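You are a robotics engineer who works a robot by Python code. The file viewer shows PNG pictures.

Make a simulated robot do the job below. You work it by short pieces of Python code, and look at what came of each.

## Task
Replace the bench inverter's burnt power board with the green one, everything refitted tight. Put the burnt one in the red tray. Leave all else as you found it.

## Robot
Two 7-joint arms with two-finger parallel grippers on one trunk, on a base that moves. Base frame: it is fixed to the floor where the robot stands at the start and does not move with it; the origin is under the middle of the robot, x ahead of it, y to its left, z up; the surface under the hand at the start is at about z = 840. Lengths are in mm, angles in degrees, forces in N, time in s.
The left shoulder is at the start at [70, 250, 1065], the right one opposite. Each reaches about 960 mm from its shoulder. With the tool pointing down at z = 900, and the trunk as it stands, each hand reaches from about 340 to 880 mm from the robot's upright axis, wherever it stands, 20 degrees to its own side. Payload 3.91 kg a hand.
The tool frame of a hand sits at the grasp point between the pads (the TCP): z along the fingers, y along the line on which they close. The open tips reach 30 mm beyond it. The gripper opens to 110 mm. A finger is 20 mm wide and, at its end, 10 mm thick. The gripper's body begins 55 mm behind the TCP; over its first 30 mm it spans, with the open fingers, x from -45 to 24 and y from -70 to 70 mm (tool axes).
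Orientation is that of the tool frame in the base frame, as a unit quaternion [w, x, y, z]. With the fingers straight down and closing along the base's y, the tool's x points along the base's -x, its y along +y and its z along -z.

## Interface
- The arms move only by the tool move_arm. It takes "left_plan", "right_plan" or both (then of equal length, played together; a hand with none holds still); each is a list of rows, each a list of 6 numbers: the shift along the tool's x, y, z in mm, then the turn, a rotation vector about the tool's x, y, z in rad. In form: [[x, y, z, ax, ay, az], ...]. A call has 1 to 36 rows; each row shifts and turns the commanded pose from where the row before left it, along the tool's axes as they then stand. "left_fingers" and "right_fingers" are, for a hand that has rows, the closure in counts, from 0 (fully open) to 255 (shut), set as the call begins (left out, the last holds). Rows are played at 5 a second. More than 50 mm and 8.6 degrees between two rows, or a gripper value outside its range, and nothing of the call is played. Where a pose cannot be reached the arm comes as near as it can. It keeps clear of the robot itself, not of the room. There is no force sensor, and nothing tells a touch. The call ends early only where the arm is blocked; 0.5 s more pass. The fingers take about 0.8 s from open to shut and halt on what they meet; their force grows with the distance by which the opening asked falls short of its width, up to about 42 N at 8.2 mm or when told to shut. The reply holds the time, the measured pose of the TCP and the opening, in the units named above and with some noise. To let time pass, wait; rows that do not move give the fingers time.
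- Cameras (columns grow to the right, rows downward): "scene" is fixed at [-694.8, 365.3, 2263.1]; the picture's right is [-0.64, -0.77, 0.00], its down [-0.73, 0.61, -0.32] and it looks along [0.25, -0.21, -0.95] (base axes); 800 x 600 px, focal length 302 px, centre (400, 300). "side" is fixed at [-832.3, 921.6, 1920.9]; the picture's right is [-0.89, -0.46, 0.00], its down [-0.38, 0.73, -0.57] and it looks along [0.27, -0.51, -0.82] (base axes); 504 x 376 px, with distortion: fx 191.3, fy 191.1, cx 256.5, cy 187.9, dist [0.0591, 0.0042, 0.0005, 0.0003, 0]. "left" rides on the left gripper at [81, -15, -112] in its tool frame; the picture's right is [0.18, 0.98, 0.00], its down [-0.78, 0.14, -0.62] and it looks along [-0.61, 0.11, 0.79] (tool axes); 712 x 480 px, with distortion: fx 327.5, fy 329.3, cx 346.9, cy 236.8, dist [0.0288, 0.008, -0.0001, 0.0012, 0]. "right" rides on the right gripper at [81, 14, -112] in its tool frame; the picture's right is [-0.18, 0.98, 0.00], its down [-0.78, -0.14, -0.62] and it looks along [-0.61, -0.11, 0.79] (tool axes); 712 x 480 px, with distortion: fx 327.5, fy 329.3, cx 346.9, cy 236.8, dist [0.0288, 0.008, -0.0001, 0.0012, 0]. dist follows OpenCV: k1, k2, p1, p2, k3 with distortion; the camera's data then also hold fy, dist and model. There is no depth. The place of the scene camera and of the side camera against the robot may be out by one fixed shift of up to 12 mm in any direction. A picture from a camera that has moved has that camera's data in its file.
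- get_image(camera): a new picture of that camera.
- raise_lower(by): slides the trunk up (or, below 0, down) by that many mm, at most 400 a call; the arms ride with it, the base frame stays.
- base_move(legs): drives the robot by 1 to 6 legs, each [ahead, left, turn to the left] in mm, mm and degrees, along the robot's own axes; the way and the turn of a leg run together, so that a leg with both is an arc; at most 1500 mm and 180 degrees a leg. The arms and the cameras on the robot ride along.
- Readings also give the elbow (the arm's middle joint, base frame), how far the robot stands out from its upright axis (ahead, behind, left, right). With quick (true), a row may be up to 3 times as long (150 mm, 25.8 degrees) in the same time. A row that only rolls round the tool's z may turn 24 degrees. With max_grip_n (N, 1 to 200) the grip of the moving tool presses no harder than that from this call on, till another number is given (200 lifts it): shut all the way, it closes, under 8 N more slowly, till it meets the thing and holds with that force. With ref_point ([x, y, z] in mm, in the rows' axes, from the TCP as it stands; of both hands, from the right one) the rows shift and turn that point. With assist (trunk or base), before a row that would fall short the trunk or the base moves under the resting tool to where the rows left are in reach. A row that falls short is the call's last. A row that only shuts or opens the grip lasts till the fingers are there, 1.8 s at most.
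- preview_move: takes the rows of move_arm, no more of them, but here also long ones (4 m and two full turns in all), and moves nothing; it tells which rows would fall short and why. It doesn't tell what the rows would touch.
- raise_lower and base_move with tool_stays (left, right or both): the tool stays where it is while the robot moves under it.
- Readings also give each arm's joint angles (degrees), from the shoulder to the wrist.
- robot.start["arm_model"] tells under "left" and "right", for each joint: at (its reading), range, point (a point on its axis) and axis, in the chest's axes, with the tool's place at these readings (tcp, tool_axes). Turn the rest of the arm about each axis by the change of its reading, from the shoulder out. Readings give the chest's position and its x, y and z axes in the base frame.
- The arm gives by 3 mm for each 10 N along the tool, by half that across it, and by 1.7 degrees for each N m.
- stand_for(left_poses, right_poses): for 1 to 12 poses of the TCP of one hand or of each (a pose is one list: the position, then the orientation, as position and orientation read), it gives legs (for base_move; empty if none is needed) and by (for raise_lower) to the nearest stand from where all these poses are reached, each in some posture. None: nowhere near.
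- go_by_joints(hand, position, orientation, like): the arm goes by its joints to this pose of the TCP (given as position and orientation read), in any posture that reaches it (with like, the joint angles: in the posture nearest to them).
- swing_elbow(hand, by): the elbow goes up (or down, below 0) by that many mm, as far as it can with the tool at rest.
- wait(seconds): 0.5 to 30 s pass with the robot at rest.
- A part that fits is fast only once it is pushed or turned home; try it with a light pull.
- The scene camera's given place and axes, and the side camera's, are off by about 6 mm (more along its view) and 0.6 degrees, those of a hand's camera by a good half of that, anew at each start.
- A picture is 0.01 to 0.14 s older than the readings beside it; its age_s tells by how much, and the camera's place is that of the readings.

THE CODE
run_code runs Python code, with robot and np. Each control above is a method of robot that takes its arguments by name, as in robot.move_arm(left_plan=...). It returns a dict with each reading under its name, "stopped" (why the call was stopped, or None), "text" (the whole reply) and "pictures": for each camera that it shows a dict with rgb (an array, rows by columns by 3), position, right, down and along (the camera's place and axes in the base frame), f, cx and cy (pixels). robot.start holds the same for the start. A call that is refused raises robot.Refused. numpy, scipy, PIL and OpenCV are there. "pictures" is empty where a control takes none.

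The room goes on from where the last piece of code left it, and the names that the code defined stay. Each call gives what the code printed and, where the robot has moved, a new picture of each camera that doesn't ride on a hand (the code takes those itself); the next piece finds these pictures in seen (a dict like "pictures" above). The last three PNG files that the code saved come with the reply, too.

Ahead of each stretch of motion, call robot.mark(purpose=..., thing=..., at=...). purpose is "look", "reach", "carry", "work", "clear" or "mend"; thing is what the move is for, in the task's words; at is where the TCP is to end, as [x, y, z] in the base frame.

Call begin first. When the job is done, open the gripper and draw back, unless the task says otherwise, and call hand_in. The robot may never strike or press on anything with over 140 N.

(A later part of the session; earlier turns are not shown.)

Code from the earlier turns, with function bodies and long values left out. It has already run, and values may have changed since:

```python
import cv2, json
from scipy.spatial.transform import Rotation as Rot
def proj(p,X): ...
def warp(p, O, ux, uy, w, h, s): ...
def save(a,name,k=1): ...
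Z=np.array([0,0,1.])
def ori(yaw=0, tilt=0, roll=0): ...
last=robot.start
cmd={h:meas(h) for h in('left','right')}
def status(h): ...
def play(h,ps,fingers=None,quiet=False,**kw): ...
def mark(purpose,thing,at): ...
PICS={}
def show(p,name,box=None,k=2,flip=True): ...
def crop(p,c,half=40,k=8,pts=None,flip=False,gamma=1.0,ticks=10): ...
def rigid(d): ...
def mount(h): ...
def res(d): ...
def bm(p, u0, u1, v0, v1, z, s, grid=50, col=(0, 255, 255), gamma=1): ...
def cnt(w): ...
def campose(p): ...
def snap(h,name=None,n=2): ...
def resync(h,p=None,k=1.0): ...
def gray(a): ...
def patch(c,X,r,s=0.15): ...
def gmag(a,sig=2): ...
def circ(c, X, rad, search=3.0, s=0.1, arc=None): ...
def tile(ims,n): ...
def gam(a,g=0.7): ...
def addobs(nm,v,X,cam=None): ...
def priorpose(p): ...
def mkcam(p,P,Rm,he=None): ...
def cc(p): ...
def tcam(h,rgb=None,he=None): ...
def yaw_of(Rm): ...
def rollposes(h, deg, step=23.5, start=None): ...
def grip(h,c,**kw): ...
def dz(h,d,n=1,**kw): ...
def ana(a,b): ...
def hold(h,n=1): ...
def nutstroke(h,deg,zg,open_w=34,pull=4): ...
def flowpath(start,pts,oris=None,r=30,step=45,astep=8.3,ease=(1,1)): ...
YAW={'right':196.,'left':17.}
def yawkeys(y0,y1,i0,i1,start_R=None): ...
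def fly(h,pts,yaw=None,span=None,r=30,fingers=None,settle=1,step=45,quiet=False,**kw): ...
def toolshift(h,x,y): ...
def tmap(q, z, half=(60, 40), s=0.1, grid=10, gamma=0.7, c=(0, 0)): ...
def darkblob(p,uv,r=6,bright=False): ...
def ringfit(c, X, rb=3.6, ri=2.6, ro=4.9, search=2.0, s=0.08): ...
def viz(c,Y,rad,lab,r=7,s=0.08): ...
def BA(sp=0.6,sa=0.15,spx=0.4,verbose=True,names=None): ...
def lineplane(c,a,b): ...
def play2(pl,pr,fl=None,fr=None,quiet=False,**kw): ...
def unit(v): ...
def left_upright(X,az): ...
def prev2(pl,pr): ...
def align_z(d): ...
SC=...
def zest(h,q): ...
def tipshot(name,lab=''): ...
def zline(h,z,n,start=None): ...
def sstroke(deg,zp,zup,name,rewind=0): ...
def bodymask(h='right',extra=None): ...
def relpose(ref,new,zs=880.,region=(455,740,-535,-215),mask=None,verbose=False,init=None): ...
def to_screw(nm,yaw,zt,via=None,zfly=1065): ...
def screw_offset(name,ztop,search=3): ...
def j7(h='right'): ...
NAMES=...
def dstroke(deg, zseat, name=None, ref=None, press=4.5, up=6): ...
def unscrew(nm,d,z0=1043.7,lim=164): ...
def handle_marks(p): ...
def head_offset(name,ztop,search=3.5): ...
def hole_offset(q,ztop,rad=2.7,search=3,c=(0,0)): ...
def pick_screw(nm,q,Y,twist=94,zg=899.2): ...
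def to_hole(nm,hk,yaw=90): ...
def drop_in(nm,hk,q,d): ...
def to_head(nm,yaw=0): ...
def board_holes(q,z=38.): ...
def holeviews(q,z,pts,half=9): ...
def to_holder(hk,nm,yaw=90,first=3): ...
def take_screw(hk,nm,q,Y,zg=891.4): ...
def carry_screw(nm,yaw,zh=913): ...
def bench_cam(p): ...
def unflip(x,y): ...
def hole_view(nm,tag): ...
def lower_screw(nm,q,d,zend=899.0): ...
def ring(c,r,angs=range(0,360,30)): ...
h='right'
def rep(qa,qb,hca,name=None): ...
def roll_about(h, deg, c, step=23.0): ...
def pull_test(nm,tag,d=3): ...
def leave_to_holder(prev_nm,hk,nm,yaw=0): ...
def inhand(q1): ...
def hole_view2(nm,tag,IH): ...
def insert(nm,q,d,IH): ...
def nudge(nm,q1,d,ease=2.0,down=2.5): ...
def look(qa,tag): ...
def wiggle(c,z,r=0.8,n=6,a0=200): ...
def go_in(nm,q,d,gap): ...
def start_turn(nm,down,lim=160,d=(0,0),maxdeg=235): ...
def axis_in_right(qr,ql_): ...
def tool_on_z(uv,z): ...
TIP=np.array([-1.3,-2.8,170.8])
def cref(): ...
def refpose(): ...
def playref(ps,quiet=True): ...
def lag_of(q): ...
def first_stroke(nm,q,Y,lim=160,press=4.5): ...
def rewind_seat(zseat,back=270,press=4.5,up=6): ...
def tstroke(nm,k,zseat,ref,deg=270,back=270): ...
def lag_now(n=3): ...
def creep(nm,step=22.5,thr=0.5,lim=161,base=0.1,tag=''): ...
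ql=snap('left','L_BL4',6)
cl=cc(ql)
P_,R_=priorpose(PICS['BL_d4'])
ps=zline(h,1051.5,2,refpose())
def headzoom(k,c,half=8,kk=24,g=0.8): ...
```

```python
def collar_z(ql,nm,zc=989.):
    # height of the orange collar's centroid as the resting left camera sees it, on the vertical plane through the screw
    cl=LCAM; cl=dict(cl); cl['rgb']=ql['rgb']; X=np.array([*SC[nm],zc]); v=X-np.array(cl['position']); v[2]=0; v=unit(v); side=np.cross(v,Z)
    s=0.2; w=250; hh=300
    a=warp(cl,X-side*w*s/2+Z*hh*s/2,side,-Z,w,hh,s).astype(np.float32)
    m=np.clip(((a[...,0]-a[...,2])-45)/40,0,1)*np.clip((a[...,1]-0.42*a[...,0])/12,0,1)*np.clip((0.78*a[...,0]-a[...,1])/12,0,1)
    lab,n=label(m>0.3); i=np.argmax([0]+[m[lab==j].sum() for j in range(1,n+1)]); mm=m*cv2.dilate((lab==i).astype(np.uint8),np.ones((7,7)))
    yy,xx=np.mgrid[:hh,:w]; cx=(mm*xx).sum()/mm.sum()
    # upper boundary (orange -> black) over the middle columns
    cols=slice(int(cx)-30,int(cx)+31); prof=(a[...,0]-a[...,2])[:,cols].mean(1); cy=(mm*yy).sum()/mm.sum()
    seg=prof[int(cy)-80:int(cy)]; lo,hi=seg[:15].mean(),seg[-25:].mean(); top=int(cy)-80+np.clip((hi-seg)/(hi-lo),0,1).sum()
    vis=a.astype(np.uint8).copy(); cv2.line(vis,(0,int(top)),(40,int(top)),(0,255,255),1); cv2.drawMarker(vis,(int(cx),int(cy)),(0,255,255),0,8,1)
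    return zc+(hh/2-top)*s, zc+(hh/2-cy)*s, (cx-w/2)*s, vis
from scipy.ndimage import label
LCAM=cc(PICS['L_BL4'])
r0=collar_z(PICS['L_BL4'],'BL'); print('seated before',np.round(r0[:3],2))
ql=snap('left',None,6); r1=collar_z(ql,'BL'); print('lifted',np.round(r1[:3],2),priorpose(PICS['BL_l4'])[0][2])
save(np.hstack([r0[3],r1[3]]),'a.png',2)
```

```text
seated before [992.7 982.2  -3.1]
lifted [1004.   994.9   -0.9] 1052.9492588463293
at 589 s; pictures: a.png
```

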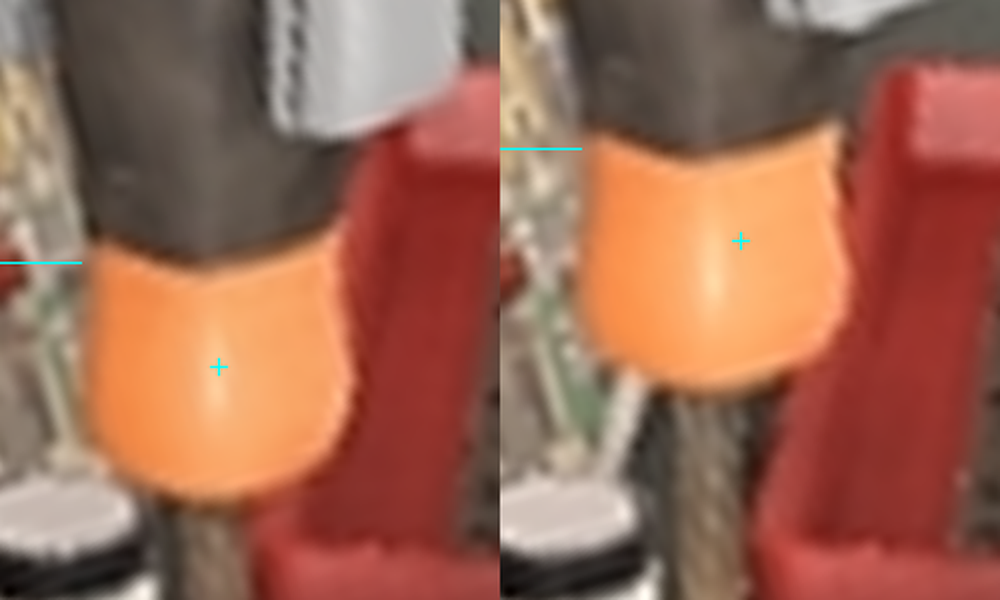

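```python
def collar_z(ql,nm,zc=985.):
    cl=dict(LCAM); cl['rgb']=ql['rgb']; X=np.array([*SC[nm],zc]); v=X-np.array(cl['position']); v[2]=0; v=unit(v); side=np.cross(v,Z)
    s=0.2; w=250; hh=300
    a=warp(cl,X-side*w*s/2+Z*hh*s/2,side,-Z,w,hh,s).astype(np.float32)
    m=((a[...,0]>200)&(a[...,0]-a[...,2]>70)&(a[...,1]>95)); lab,n=label(m); i=np.argmax([0]+[(lab==j).sum() for j in range(1,n+1)]); mm=lab==i
    yy,xx=np.nonzero(mm); cx=xx.mean(); cy=yy.mean(); yb=int(np.percentile(yy,99.5)); yt=int(np.percentile(yy[abs(xx-cx)<25],0.5))
    cols=slice(int(cx)-20,int(cx)+21); prof=a[:,cols,0].mean(1)
    seg=prof[yb-18:yb+20]; hi,lo=seg[:5].mean(),seg[-5:].mean(); bot=yb-18+np.clip((seg-lo)/(hi-lo),0,1).sum()
    seg=prof[yt-20:yt+25]; lo,hi=seg[:5].mean(),seg[-5:].mean(); top=yt-20+np.clip((hi-seg)/(hi-lo),0,1).sum()
    vis=a.astype(np.uint8).copy()
    for y in(top,bot): cv2.line(vis,(0,int(y)),(40,int(y)),(0,255,255),1)
    return zc+(hh/2-bot)*s, zc+(hh/2-top)*s, (cx-w/2)*s, vis
print(np.round(collar_z(PICS['L_BL4'],'BL')[:3],2),np.round(collar_z(ql,'BL')[:3],2))
TR={}
def watch(nm):
    ql=snap('left',None,4); c=collar_z(ql,nm); q=snap('right',None,2); l=lag_of(q); z=priorpose(q)[0][2]
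    TR.setdefault(nm,[]).append(dict(j=j7(),bot=c[0],top=c[1],x=c[2],lag=l,z=z,q=q,ql=ql,vis=c[3]))
    print('j7 %.1f bot %.2f top %.2f x %.1f lag %.2f z %.1f w %.1f'%(j7(),c[0],c[1],c[2],l,z,last['right_gripper_width'])); return c[0],l
def creep(nm,step=22.5,lim=161,jump=0.8):
    b0,l=watch(nm); lo=b0
    while j7()+step<lim+1.5:
        playref(rollposes(h,-step,start=refpose())); YAW[h]-=step
        b,l=watch(nm)
        if b>lo+jump or l>0.6 or last['right_gripper_width']>29.9: return True
        lo=min(lo+0.25,b)
    return False
ps=rollposes(h,270,start=refpose()); playref(ps+[ps[-1]]); YAW[h]+=270
ps=zline(h,1034.5,3,refpose()); playref(ps+[ps[-1]])
print(creep('BL'))
save(tile([t['vis'] for t in TR['BL']],7),'a.png')
save(tile([crop(t['q'],(341,109),(9,11),12,gamma=0.7,ticks=0)[::-1,::-1].copy() for t in TR['BL']],7),'b.png')
```

```text
[969.4 992.3  -2.8] [ 980.3 1003.2   -3.4]
j7 -110.2 bot 968.63 top 991.34 x 0.0 lag -0.22 z 1041.6 w 29.3
j7 -88.1 bot 968.97 top 991.82 x 0.9 lag 0.25 z 1041.3 w 29.3
j7 -65.3 bot 968.51 top 991.36 x 0.7 lag -0.02 z 1041.1 w 29.3
j7 -42.8 bot 968.07 top 990.34 x 0.0 lag 0.45 z 1041.4 w 29.3
j7 -20.3 bot 967.42 top 989.61 x -0.1 lag 0.77 z 1041.7 w 29.3
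True
at 596 s; pictures: scene, side, a.png, b.png
```

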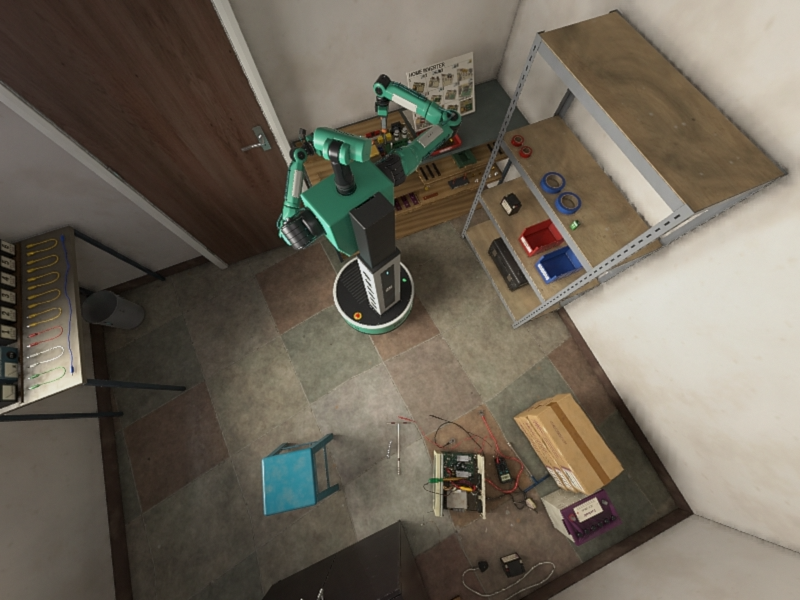

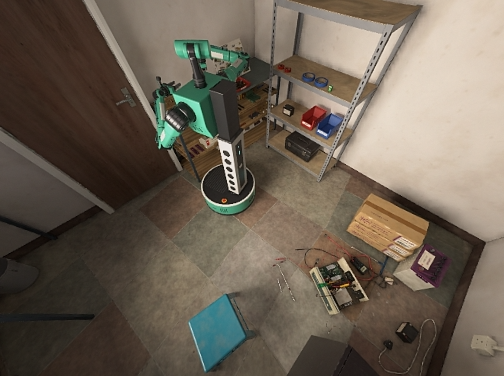

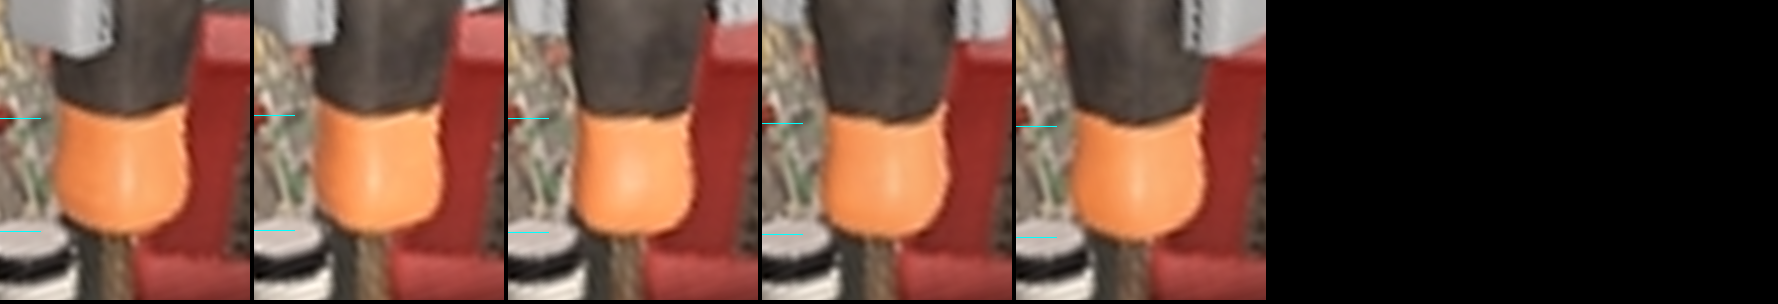

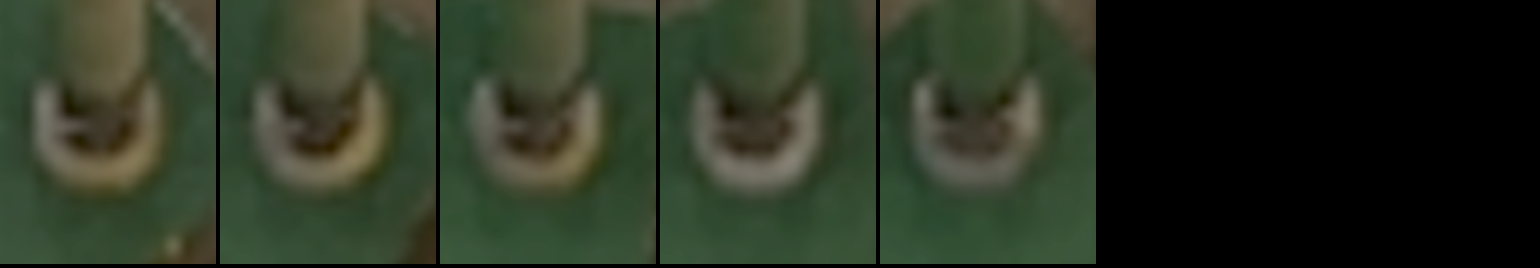

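```python
b0=TR['BL'][-1]['bot']
for i in range(2):
    playref(rollposes(h,-12,start=refpose())); YAW[h]-=12
    b,l=watch('BL')
    if b>b0+0.6 or l>1.15: break
    b0=b
save(tile([crop(t['q'],(341,109),(9,11),12,gamma=0.7,ticks=0)[::-1,::-1].copy() for t in TR['BL']],7),'b.png')
```

```text
j7 -8.2 bot 967.62 top 989.85 x -0.2 lag 0.82 z 1041.4 w 29.3
j7 3.4 bot 967.40 top 989.67 x -0.5 lag 1.17 z 1040.9 w 29.3
at 597 s; pictures: scene, side, b.png
```

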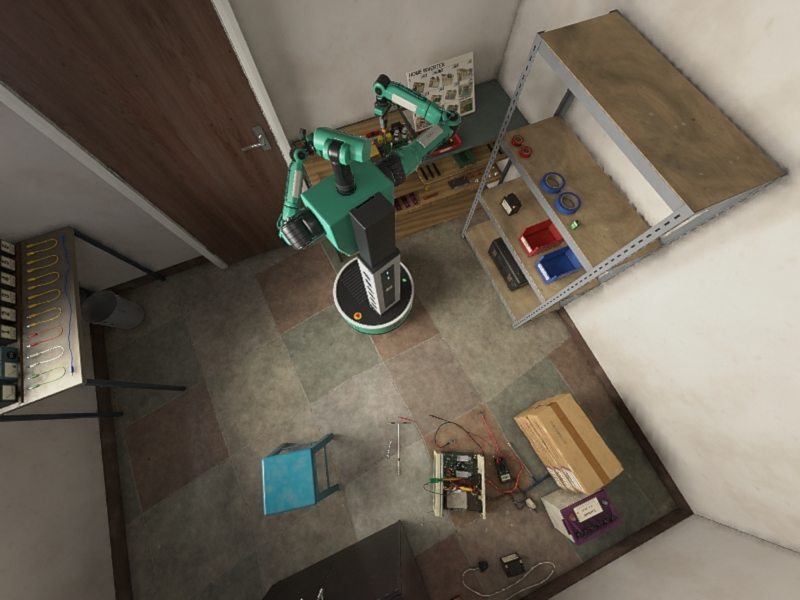

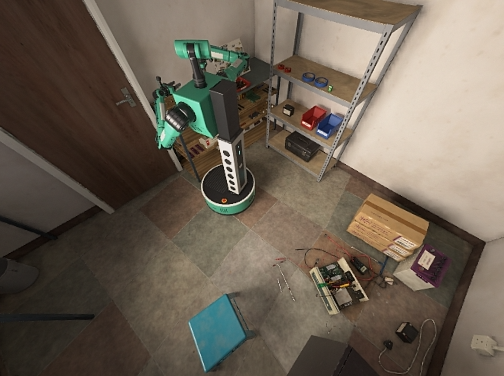

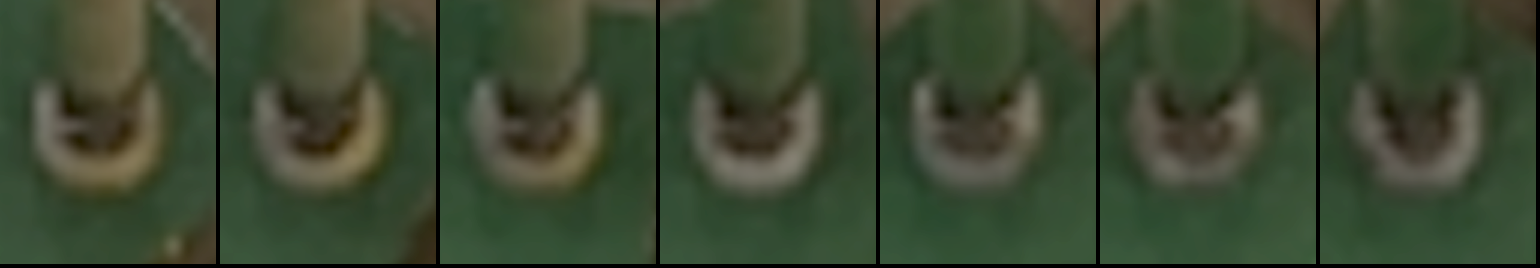

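```python
playref(rollposes(h,-18,start=refpose())); YAW[h]-=18
b,l=watch('BL'); status(h)
```

```text
j7 21.2 bot 967.46 top 989.99 x -1.3 lag 1.49 z 1041.3 w 29.3
right t 597.4 pos [ 589.1 -352.2 1041.2] err [ 0.  -0.4  6.7] aerr [-0.4 -0.2  1.5] w 29.3 j [60.9, 84.7, -50.8, 111.5, 90.8, -100.5, 21.2] elb [ 306.9 -585.2 1165.3]
at 597 s; pictures: scene, side
```

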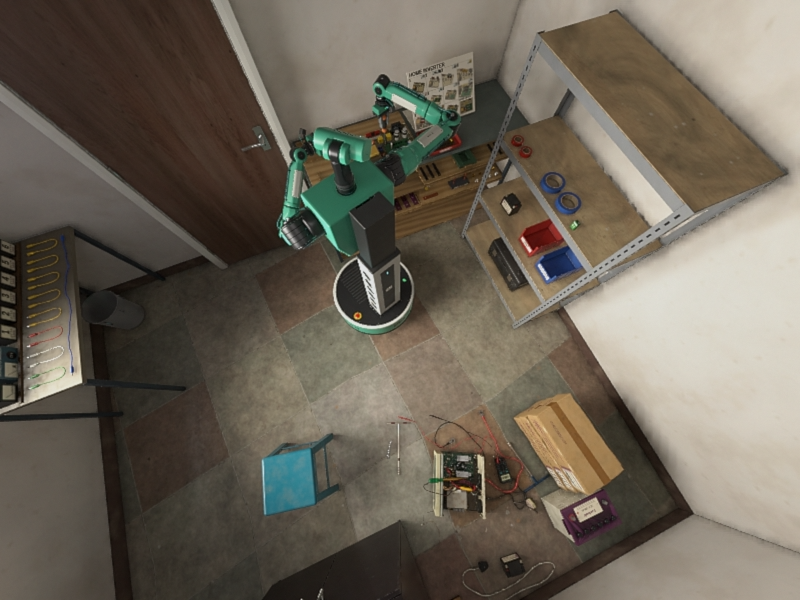

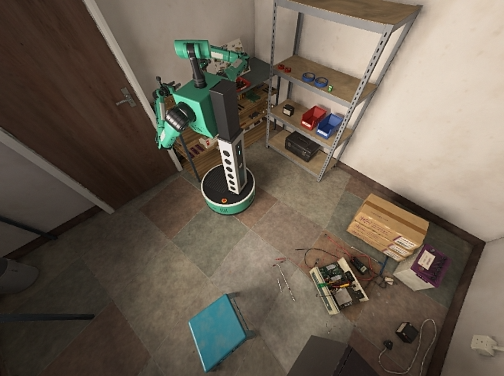

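```python
def next_screw(nm,yaw,zfly=1092,zt=1056):
    h='right'; mark('carry','screwdriver',[*SC[nm],1046])
    P,Rm=cmd[h]; y0=YAW[h]+3; up=[(np.array([P[0],P[1],1038.]),ori(y0)),(np.array([P[0],P[1],1048.]),ori(y0))]
    tgt=np.array([*(SC[nm]-(ori(yaw)@TIP)[:2]),zt])
    ps=flowpath(up[-1],[[P[0],P[1],zfly],[tgt[0],tgt[1],zfly],tgt],yawkeys(y0,yaw,0.1,2.9),r=18,step=35,ease=(0,1))
    play(h,up+ps+[ps[-1]]); YAW[h]=yaw
    q=snap(h,'t'+nm+'_hov',6); P_,R_=priorpose(q); z=P_[2]-873.6; e=R_.T@(np.array([*SC[nm],873.6])-P_)
    Y=ringfit(tcam('right',q['rgb']),np.array([e[0],e[1],z]),search=2.5); print('head',np.round(Y,2),'expected',np.round(e,2))
    uv=proj(tcam('right'),Y+np.array([[3.6*np.cos(t),3.6*np.sin(t),0] for t in np.arange(0,6.28,0.785)]))
    save(np.hstack([crop(q,(342,108),(12,14),24,uv,gamma=0.6,ticks=2)[::-1,::-1],crop(PICS['tBL_hov'],(342,108),(12,14),24,gamma=0.6,ticks=2)[::-1,::-1]]),'a.png')
    return q,Y
print(YAW, yaw_of(cmd[h][1]), np.degrees(Rot.from_matrix(cmd[h][1]@ori(YAW[h]).T).as_rotvec()))
q,Y=next_screw('FR',105)
```

```text
{'right': 20.19999999999999, 'left': 93.9} 20.207148289149192 [-0.   0.1  0. ]
right t 600.5 pos [ 475.9 -508.  1056.1] err [-0.8  0.   0.1] aerr [ 0.1 -0.2 -0.3] w 29.3 j [70.1, 114.3, -66.9, 115.6, 99.3, -90.6, -84.9] elb [ 116.9 -612.3 1239.6]
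head [ -0.1  -2.4 183. ] expected [ -0.7  -2.5 183.1]
at 601 s; pictures: scene, side, a.png
```

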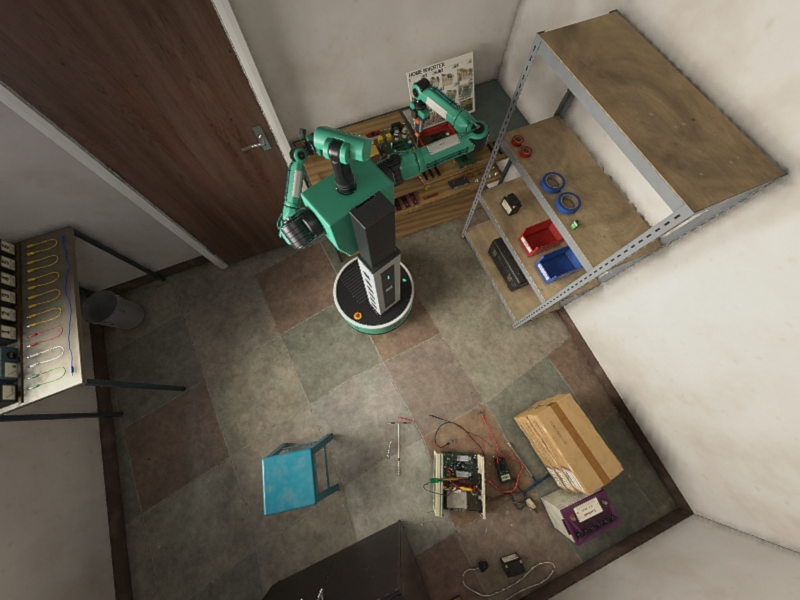

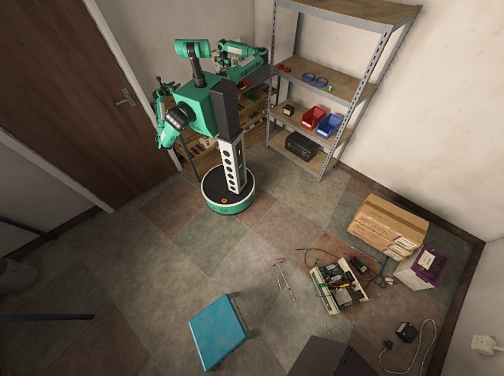

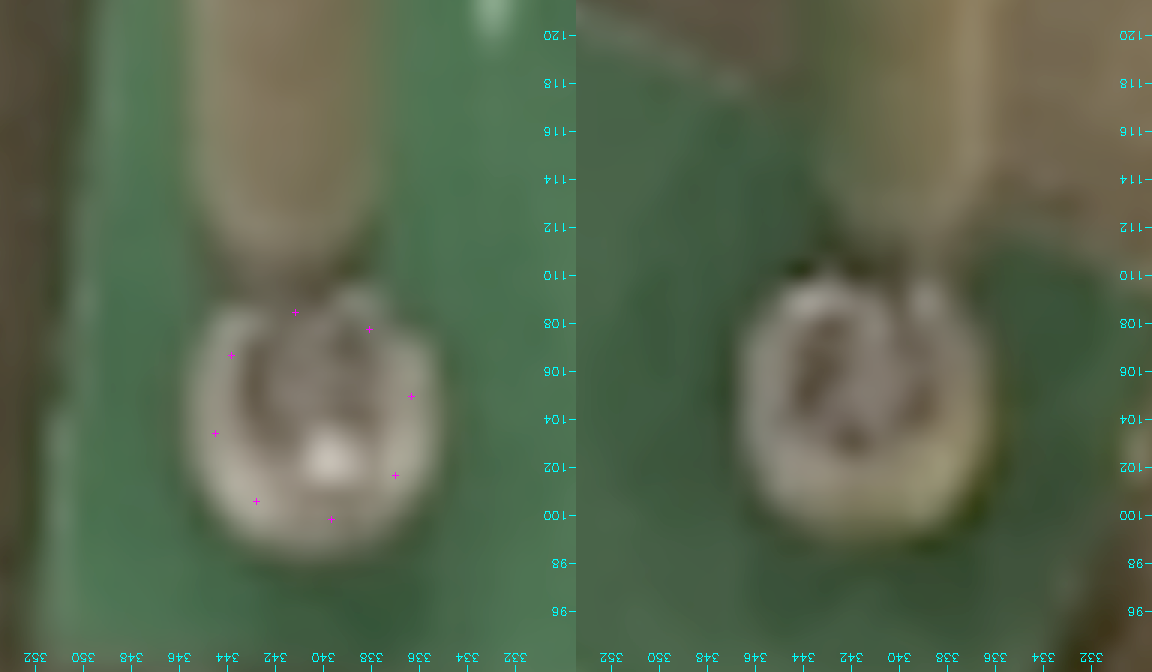

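```python
TIP=tool_on_z((341.9,109.1),170.8); print(TIP)
def run_down(nm,q,Y,n=4):
    zs,ref=first_stroke(nm,q,Y); zs=priorpose(ref)[0][2]*0.5+0.5*(zs-0.5)
    for k in range(1,n+1):
        s_,l_=tstroke(nm,k,zs-0.6*(k-0.5)-(1.0 if k==n else 0),ref)
        if (s_<0.6*k-0.6 and k<n) or l_>0.55: print('check'); break
    save(np.hstack([crop(PICS[nm+'_d%d'%i],(341,109),(10,12),16,gamma=0.6,ticks=2)[::-1,::-1] for i in range(k+1)]),'a.png')
    return zs-0.6*k,l_
zs,l_=run_down('FR',q,Y)
```

```text
[ -0.7  -1.1 170.8]
stroke 0 245 z 1043.9 zs 1044.3 lag -0.07 j7 158.9
FR 1 sunk 0.6 z 1043.0 lag 0.24 j7 158.5 w 29.3
FR 2 sunk 0.97 z 1041.9 lag 0.34 j7 158.7 w 29.3
FR 3 sunk 2.1 z 1042.9 lag 0.35 j7 158.7 w 29.3
FR 4 sunk 3.18 z 1040.7 lag 1.46 j7 157.7 w 29.3
check
at 632 s; pictures: scene, side, a.png
```

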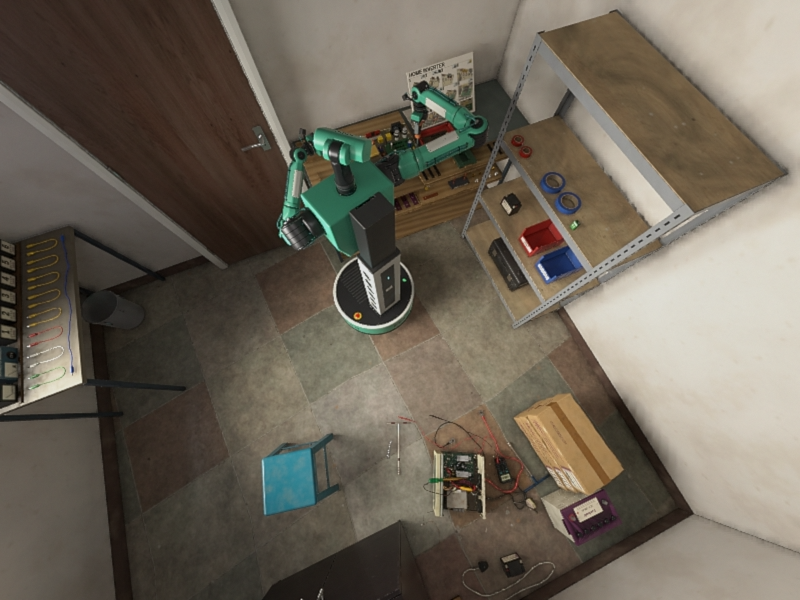

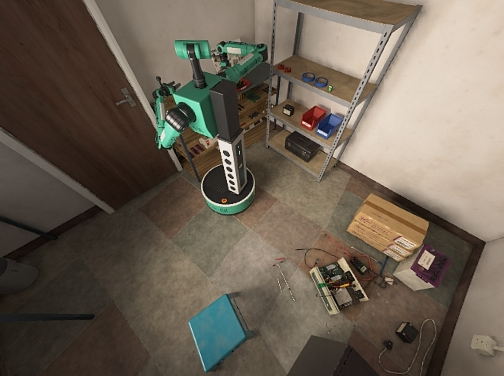

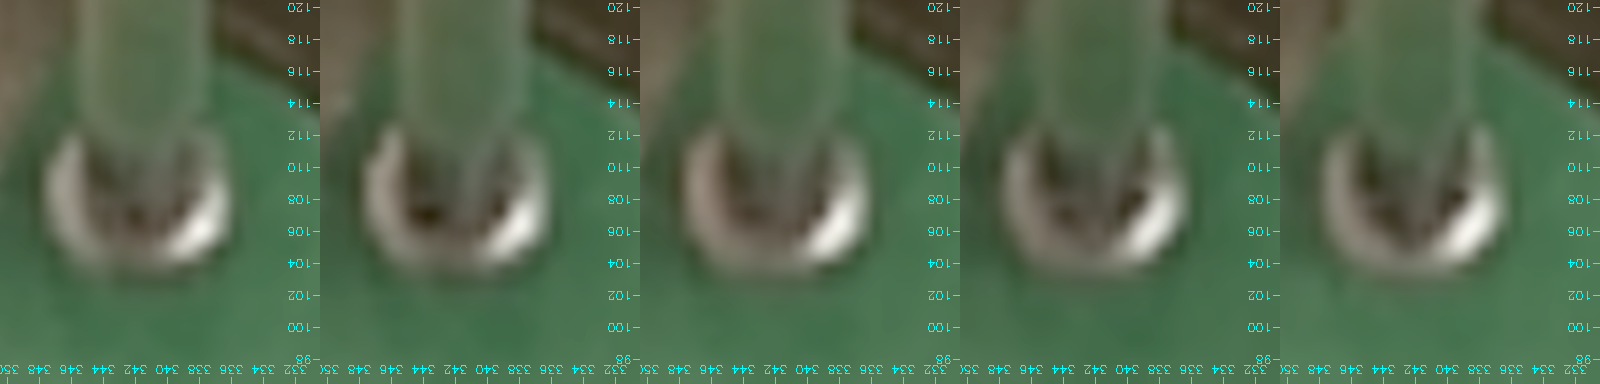

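```python
playref(rollposes(h,-9,start=refpose())); YAW[h]-=9
qq=snap(h,'FR_t',2); l=lag_of(qq); print('lag %.2f'%l,j7(),priorpose(qq)[0][2])
if l>1.15: q,Y=next_screw('BR',-40)
```

```text
lag 1.34 166.8 1041.4613890574683
right t 636.0 pos [ 591.3 -503.9 1055.7] err [-0.   0.8 -0.3] aerr [-0.4 -0.2  0.4] w 29.3 j [58.9, 97.3, -52.4, 98.5, 94.2, -95.9, 59.3] elb [ 234.3 -605.9 1208.6]
head [  1.1   0.1 181.7] expected [  0.2  -0.9 181.7]
at 636 s; pictures: scene, side, a.png
```

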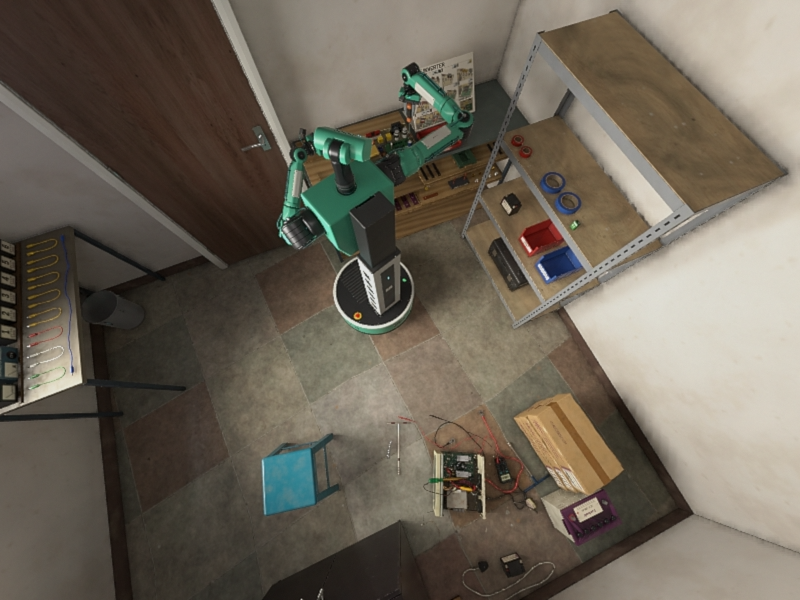

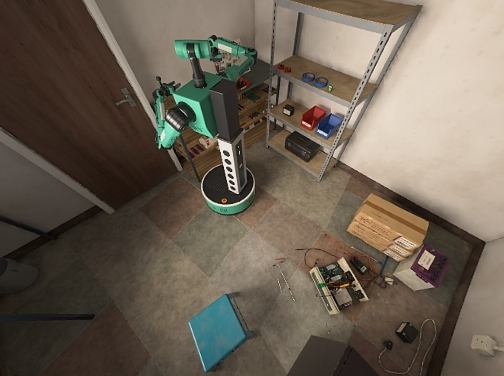

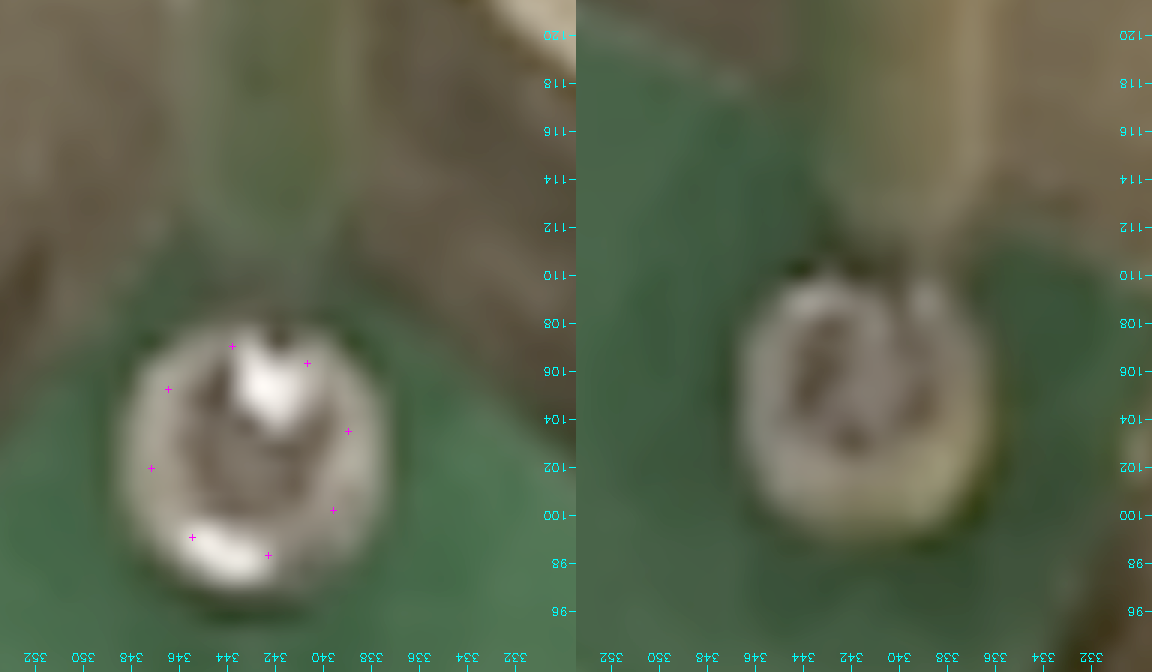

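```python
TIP=tool_on_z((342.5,109.1),170.8); print(TIP)
zs,l_=run_down('BR',q,Y)
```

```text
[ -0.8  -0.6 170.8]
stroke 0 101 z 1043.8 zs 1044.5 lag -0.25 j7 160.2
BR 1 sunk -1.62 z 1047.2 lag -0.42 j7 160.5 w 29.3
check
at 646 s; pictures: scene, side, a.png
```

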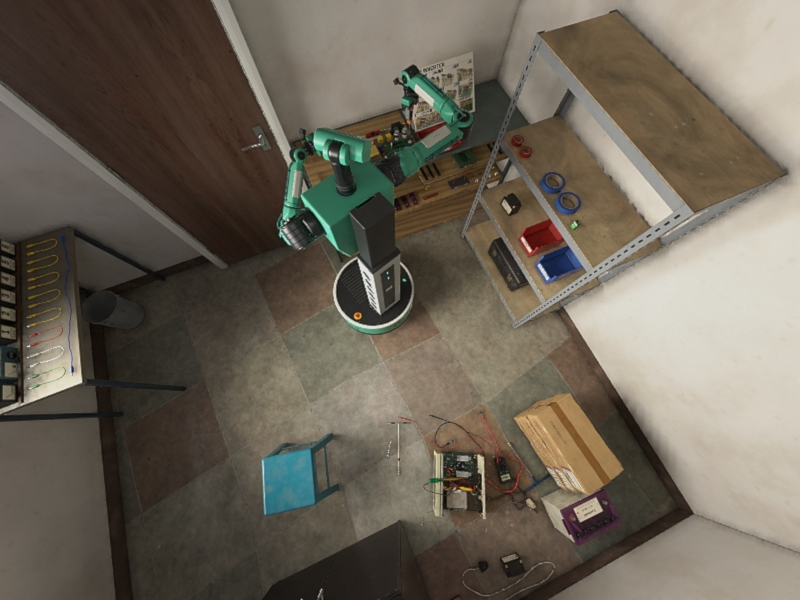

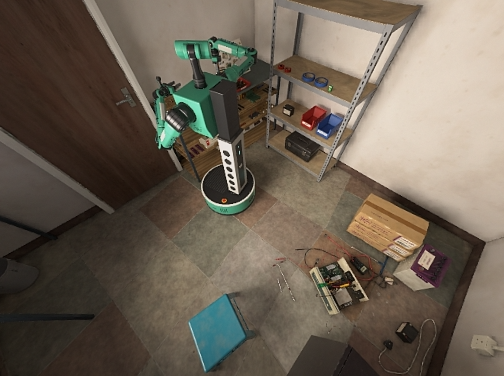

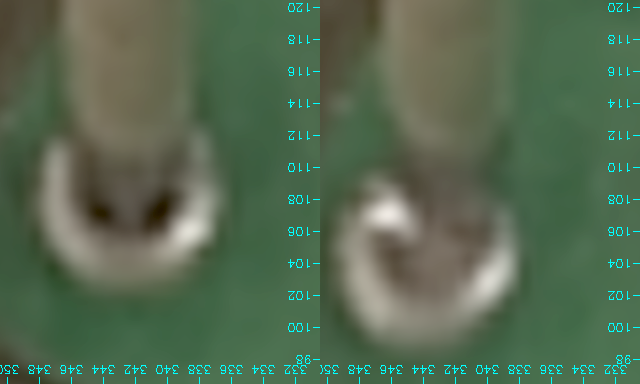

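```python
mark('mend',NAMES['BR'],[*SC['BR'],1044])
for k in('tBR_hov','BR_d0','BR_d1'):
    P_,R_=priorpose(PICS[k]); Pc,Rc=PICS[k]['cmd']; print(k,'tip meas',np.round(P_+R_@TIP,1),'tip cmd',np.round(Pc+Rc@TIP,1))
ps=zline(h,1053,3,refpose()); ps+=rollposes(h,270,start=ps[-1]); playref(ps+[ps[-1]]); YAW[h]+=270
def aim(nm,tag,ztop=873.3):
    q=snap(h,tag,6); P_,R_=priorpose(q); z=P_[2]-ztop; e=R_.T@(np.array([*SC[nm],ztop])-P_)
    Y=ringfit(tcam('right',q['rgb']),np.array([e[0],e[1],z]),search=2.5); print('head',np.round(Y,2),'expected',np.round(e,2),'tip',np.round(TIP,2),'cmd tip',np.round(cmd[h][0]+cmd[h][1]@TIP,1),'meas tip',np.round(P_+R_@TIP,1))
    uv=proj(tcam('right'),Y+np.array([[3.6*np.cos(t),3.6*np.sin(t),0] for t in np.arange(0,6.28,0.785)]))
    save(np.hstack([crop(q,(342,108),(12,14),24,uv,gamma=0.6,ticks=2)[::-1,::-1],crop(PICS['tBR_hov'],(342,108),(12,14),24,gamma=0.6,ticks=2)[::-1,::-1]]),'a.png')
    return q,Y
q,Y=aim('BR','BR_a1')
```

```text
tBR_hov tip meas [ 592.1 -506.4  884.5] tip cmd [ 591.5 -505.7  885.2]
BR_d0 tip meas [ 592.4 -505.7  873. ] tip cmd [ 591.  -504.4  869.2]
BR_d1 tip meas [ 588.8 -505.4  876.4] tip cmd [ 591.  -504.4  868.3]
head [  1.7   0.4 180.1] expected [  0.9   0.5 180.1] tip [ -0.8  -0.6 170.8] cmd tip [ 591.  -504.4  882.2] meas tip [ 590.9 -504.   882.5]
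at 650 s; pictures: scene, side, a.png
```

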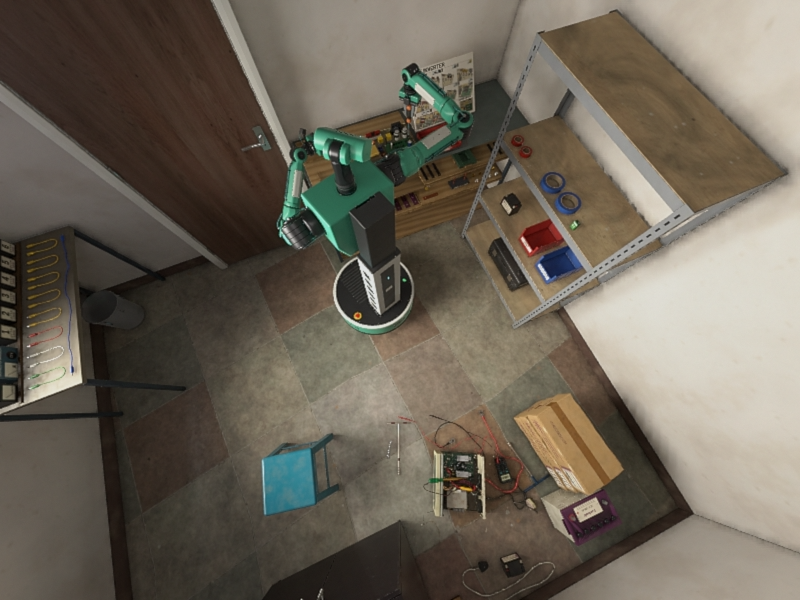

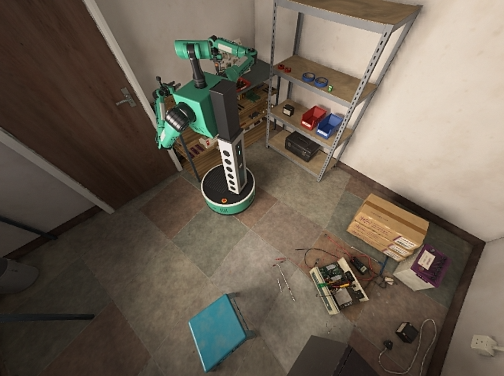

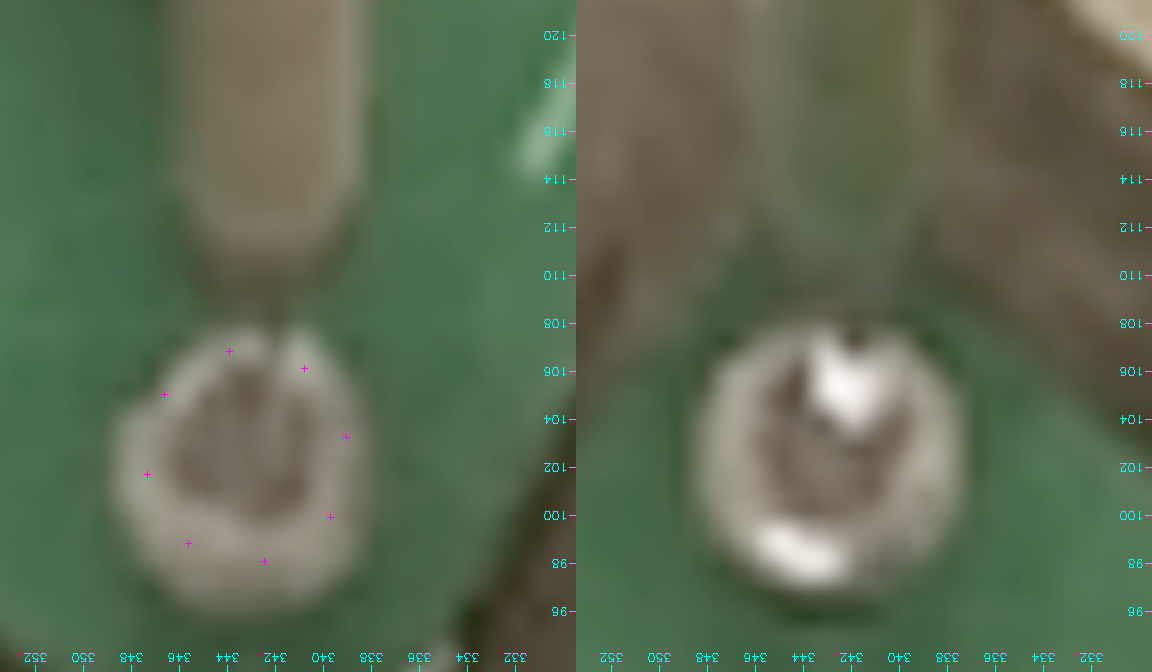

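```python
mark('work',NAMES['BR'],[*SC['BR'],1044])
cmd_shift=np.array([1.8,1.1,0]); TIP=np.array([-1.3,-1.1,170.8])
ref=PICS['BR_d0']
P,Rm=refpose(); P=P+Rm@cmd_shift
ps=[(np.array([P[0],P[1],1050.]),Rm)]*2; ps+=zline(h,1043.7-4.5,2,ps[-1]); ps+=[ps[-1]]; ps+=rollposes(h,-270,start=ps[-1]); playref(ps+[ps[-1]]); YAW[h]-=270
q=snap(h,'BR_d1',3); sink=priorpose(ref)[0][2]-relpose(ref,q,zs=870)[0][2]; print('sunk',sink,priorpose(q)[0][2],lag_of(q))
k=1
if sink>0.1:
    for k in(2,3,4):
        s_,l_=tstroke('BR',k,1043.9-0.6*(k-0.5),ref)
        if s_<sink+0.6*(k-1)-0.7 or l_>0.55: print('check'); break
save(np.hstack([crop(PICS['BR_d%d'%i],(341,109),(10,12),16,gamma=0.6,ticks=2)[::-1,::-1] for i in range(k+1)]),'a.png')
```

```text
sunk 1.8475362262790895 1043.3272362524278 -0.07207597030006241
BR 2 sunk 2.33 z 1041.9 lag 0.12 j7 159.7 w 29.3
BR 3 sunk 2.97 z 1042.4 lag -0.30 j7 160.0 w 29.3
BR 4 sunk 3.11 z 1041.1 lag 2.00 j7 157.9 w 29.7
check
at 673 s; pictures: scene, side, a.png
```

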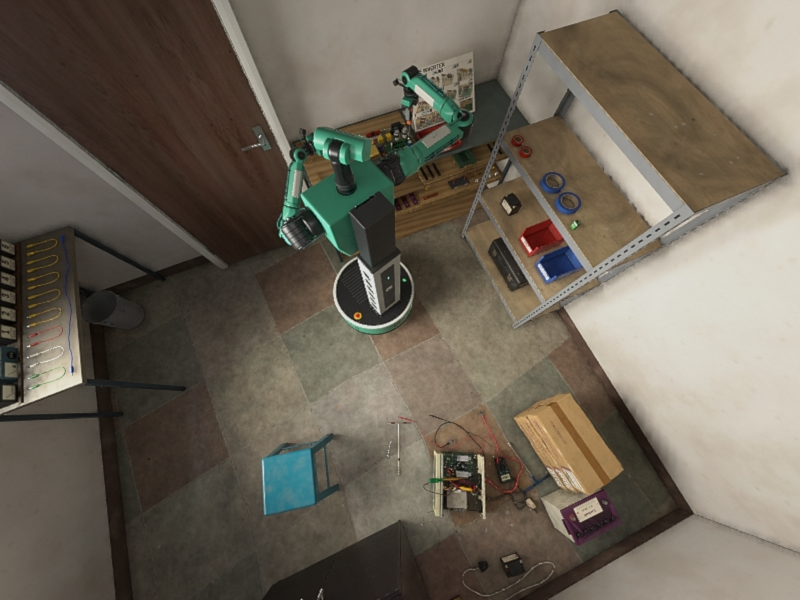

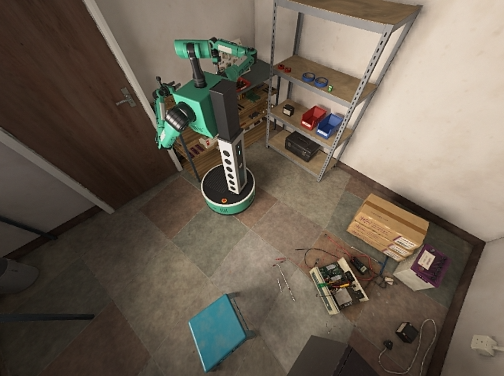

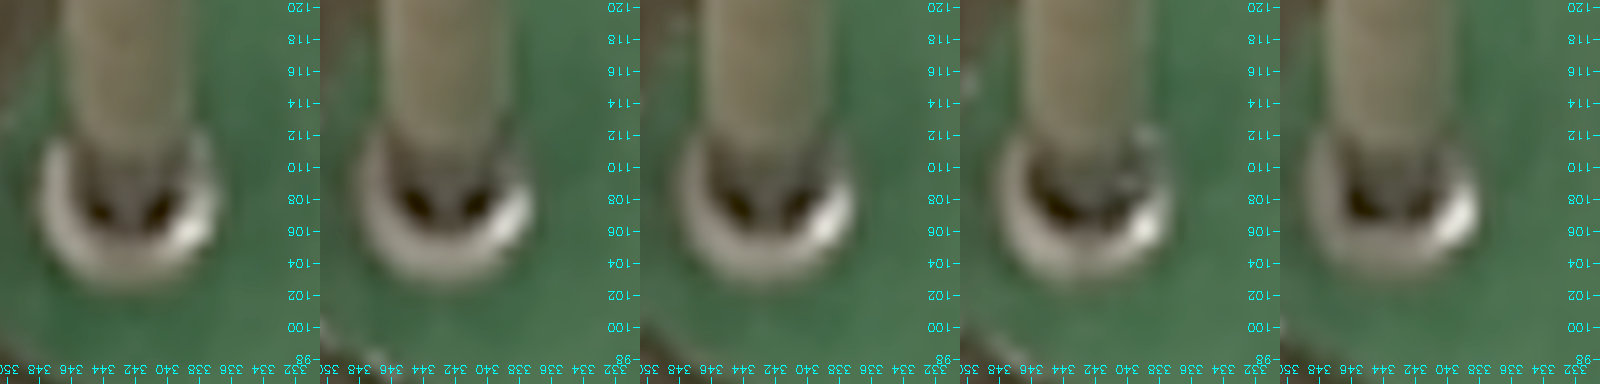

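```python
def next_screw2(nm,yaw,zfly=1092,zt=1054):
    h='right'; mark('carry','screwdriver',[*SC[nm],1046])
    P,Rm=cmd[h]; y0=YAW[h]+5; up=[(np.array([P[0],P[1],1038.]),ori(y0)),(np.array([P[0],P[1],1046.]),ori(y0)),(np.array([P[0],P[1],1056.]),ori(y0))]
    pre=rollposes(h,yaw-y0-110,start=up[-1]); y1=yaw-110
    tgt=np.array([*(SC[nm]-(ori(yaw)@TIP)[:2]),zt])
    ps=flowpath(pre[-1],[[P[0],P[1],zfly],[tgt[0],tgt[1],zfly],tgt],yawkeys(y1,yaw,0,2.9),r=18,step=35,ease=(0,1))
    play(h,up+pre+ps+[ps[-1]]); YAW[h]=yaw
next_screw2('FL',156)
q,Y=aim('FL','FL_a0',873.8)
```

```text
right t 678.8 pos [ 480.8 -355.4 1055.3] err [1.2 0.2 1.3] aerr [ 0.2  0.3 -0.3] w 29.1 j [63.8, 100.4, -54.5, 128.7, 99.8, -94.6, -108.6] elb [ 212.3 -612.9 1212.8]
head [ -0.3   0.2 181.6] expected [ -1.2   0.2 181.6] tip [ -1.3  -1.1 170.8] cmd tip [ 478.9 -354.1  883.2] meas tip [ 479.4 -352.9  884.6]
at 679 s; pictures: scene, side, a.png
```

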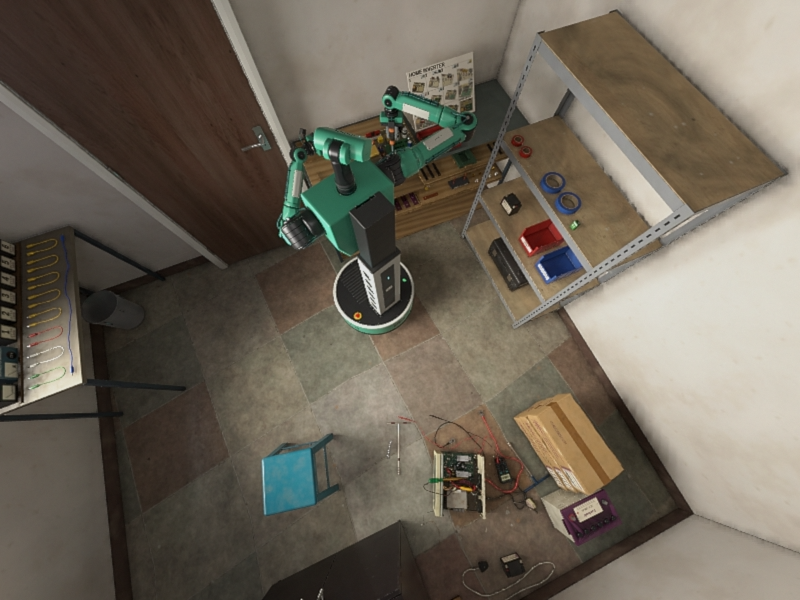

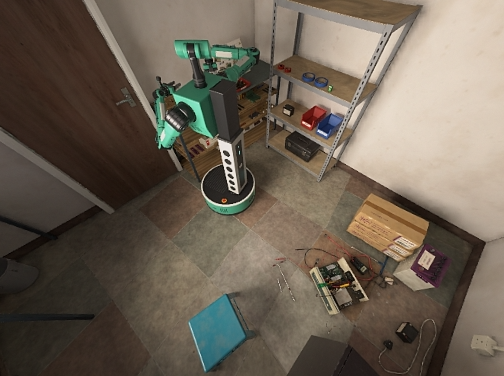

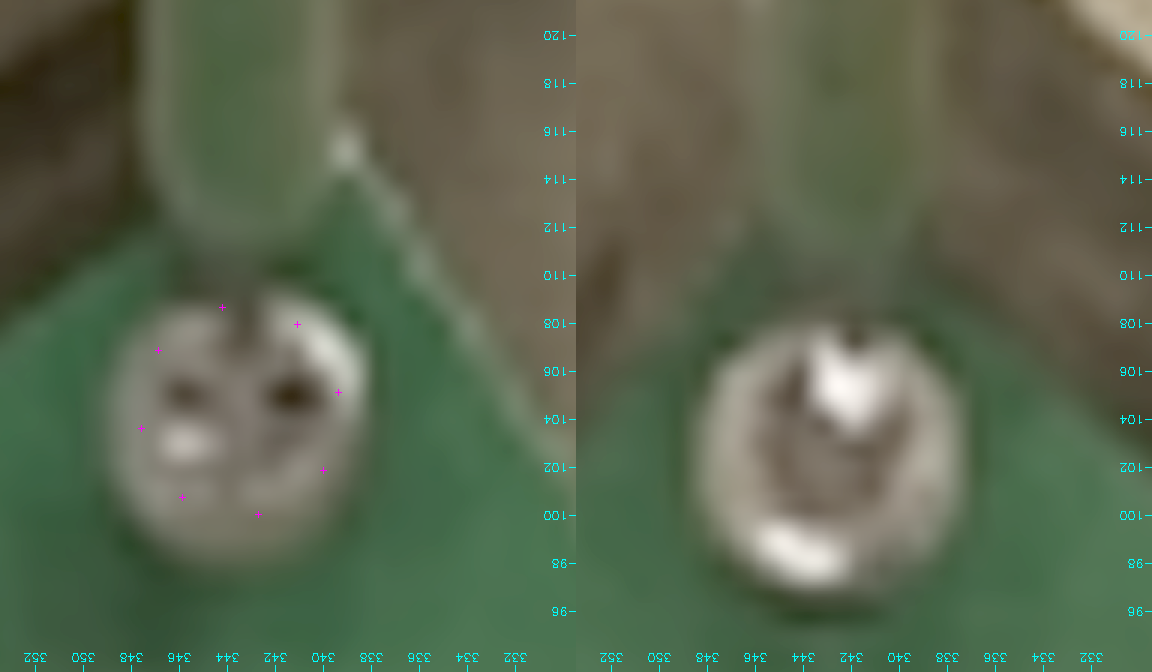

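```python
TIP=np.array([-1.3,0,170.8])
Y2=np.array([TIP[0]+0.05,TIP[1]-0.25,Y[2]])
zs,l_=run_down('FL',q,Y2,n=3)
```

```text
stroke 0 269 z 1043.6 zs 1044.3 lag 0.33 j7 159.5
FL 1 sunk 0.56 z 1042.8 lag 0.10 j7 159.8 w 29.1
FL 2 sunk 1.15 z 1042.5 lag 0.33 j7 159.5 w 29.1
FL 3 sunk 1.71 z 1041.8 lag 0.45 j7 159.5 w 29.1
at 704 s; pictures: scene, side, a.png
```

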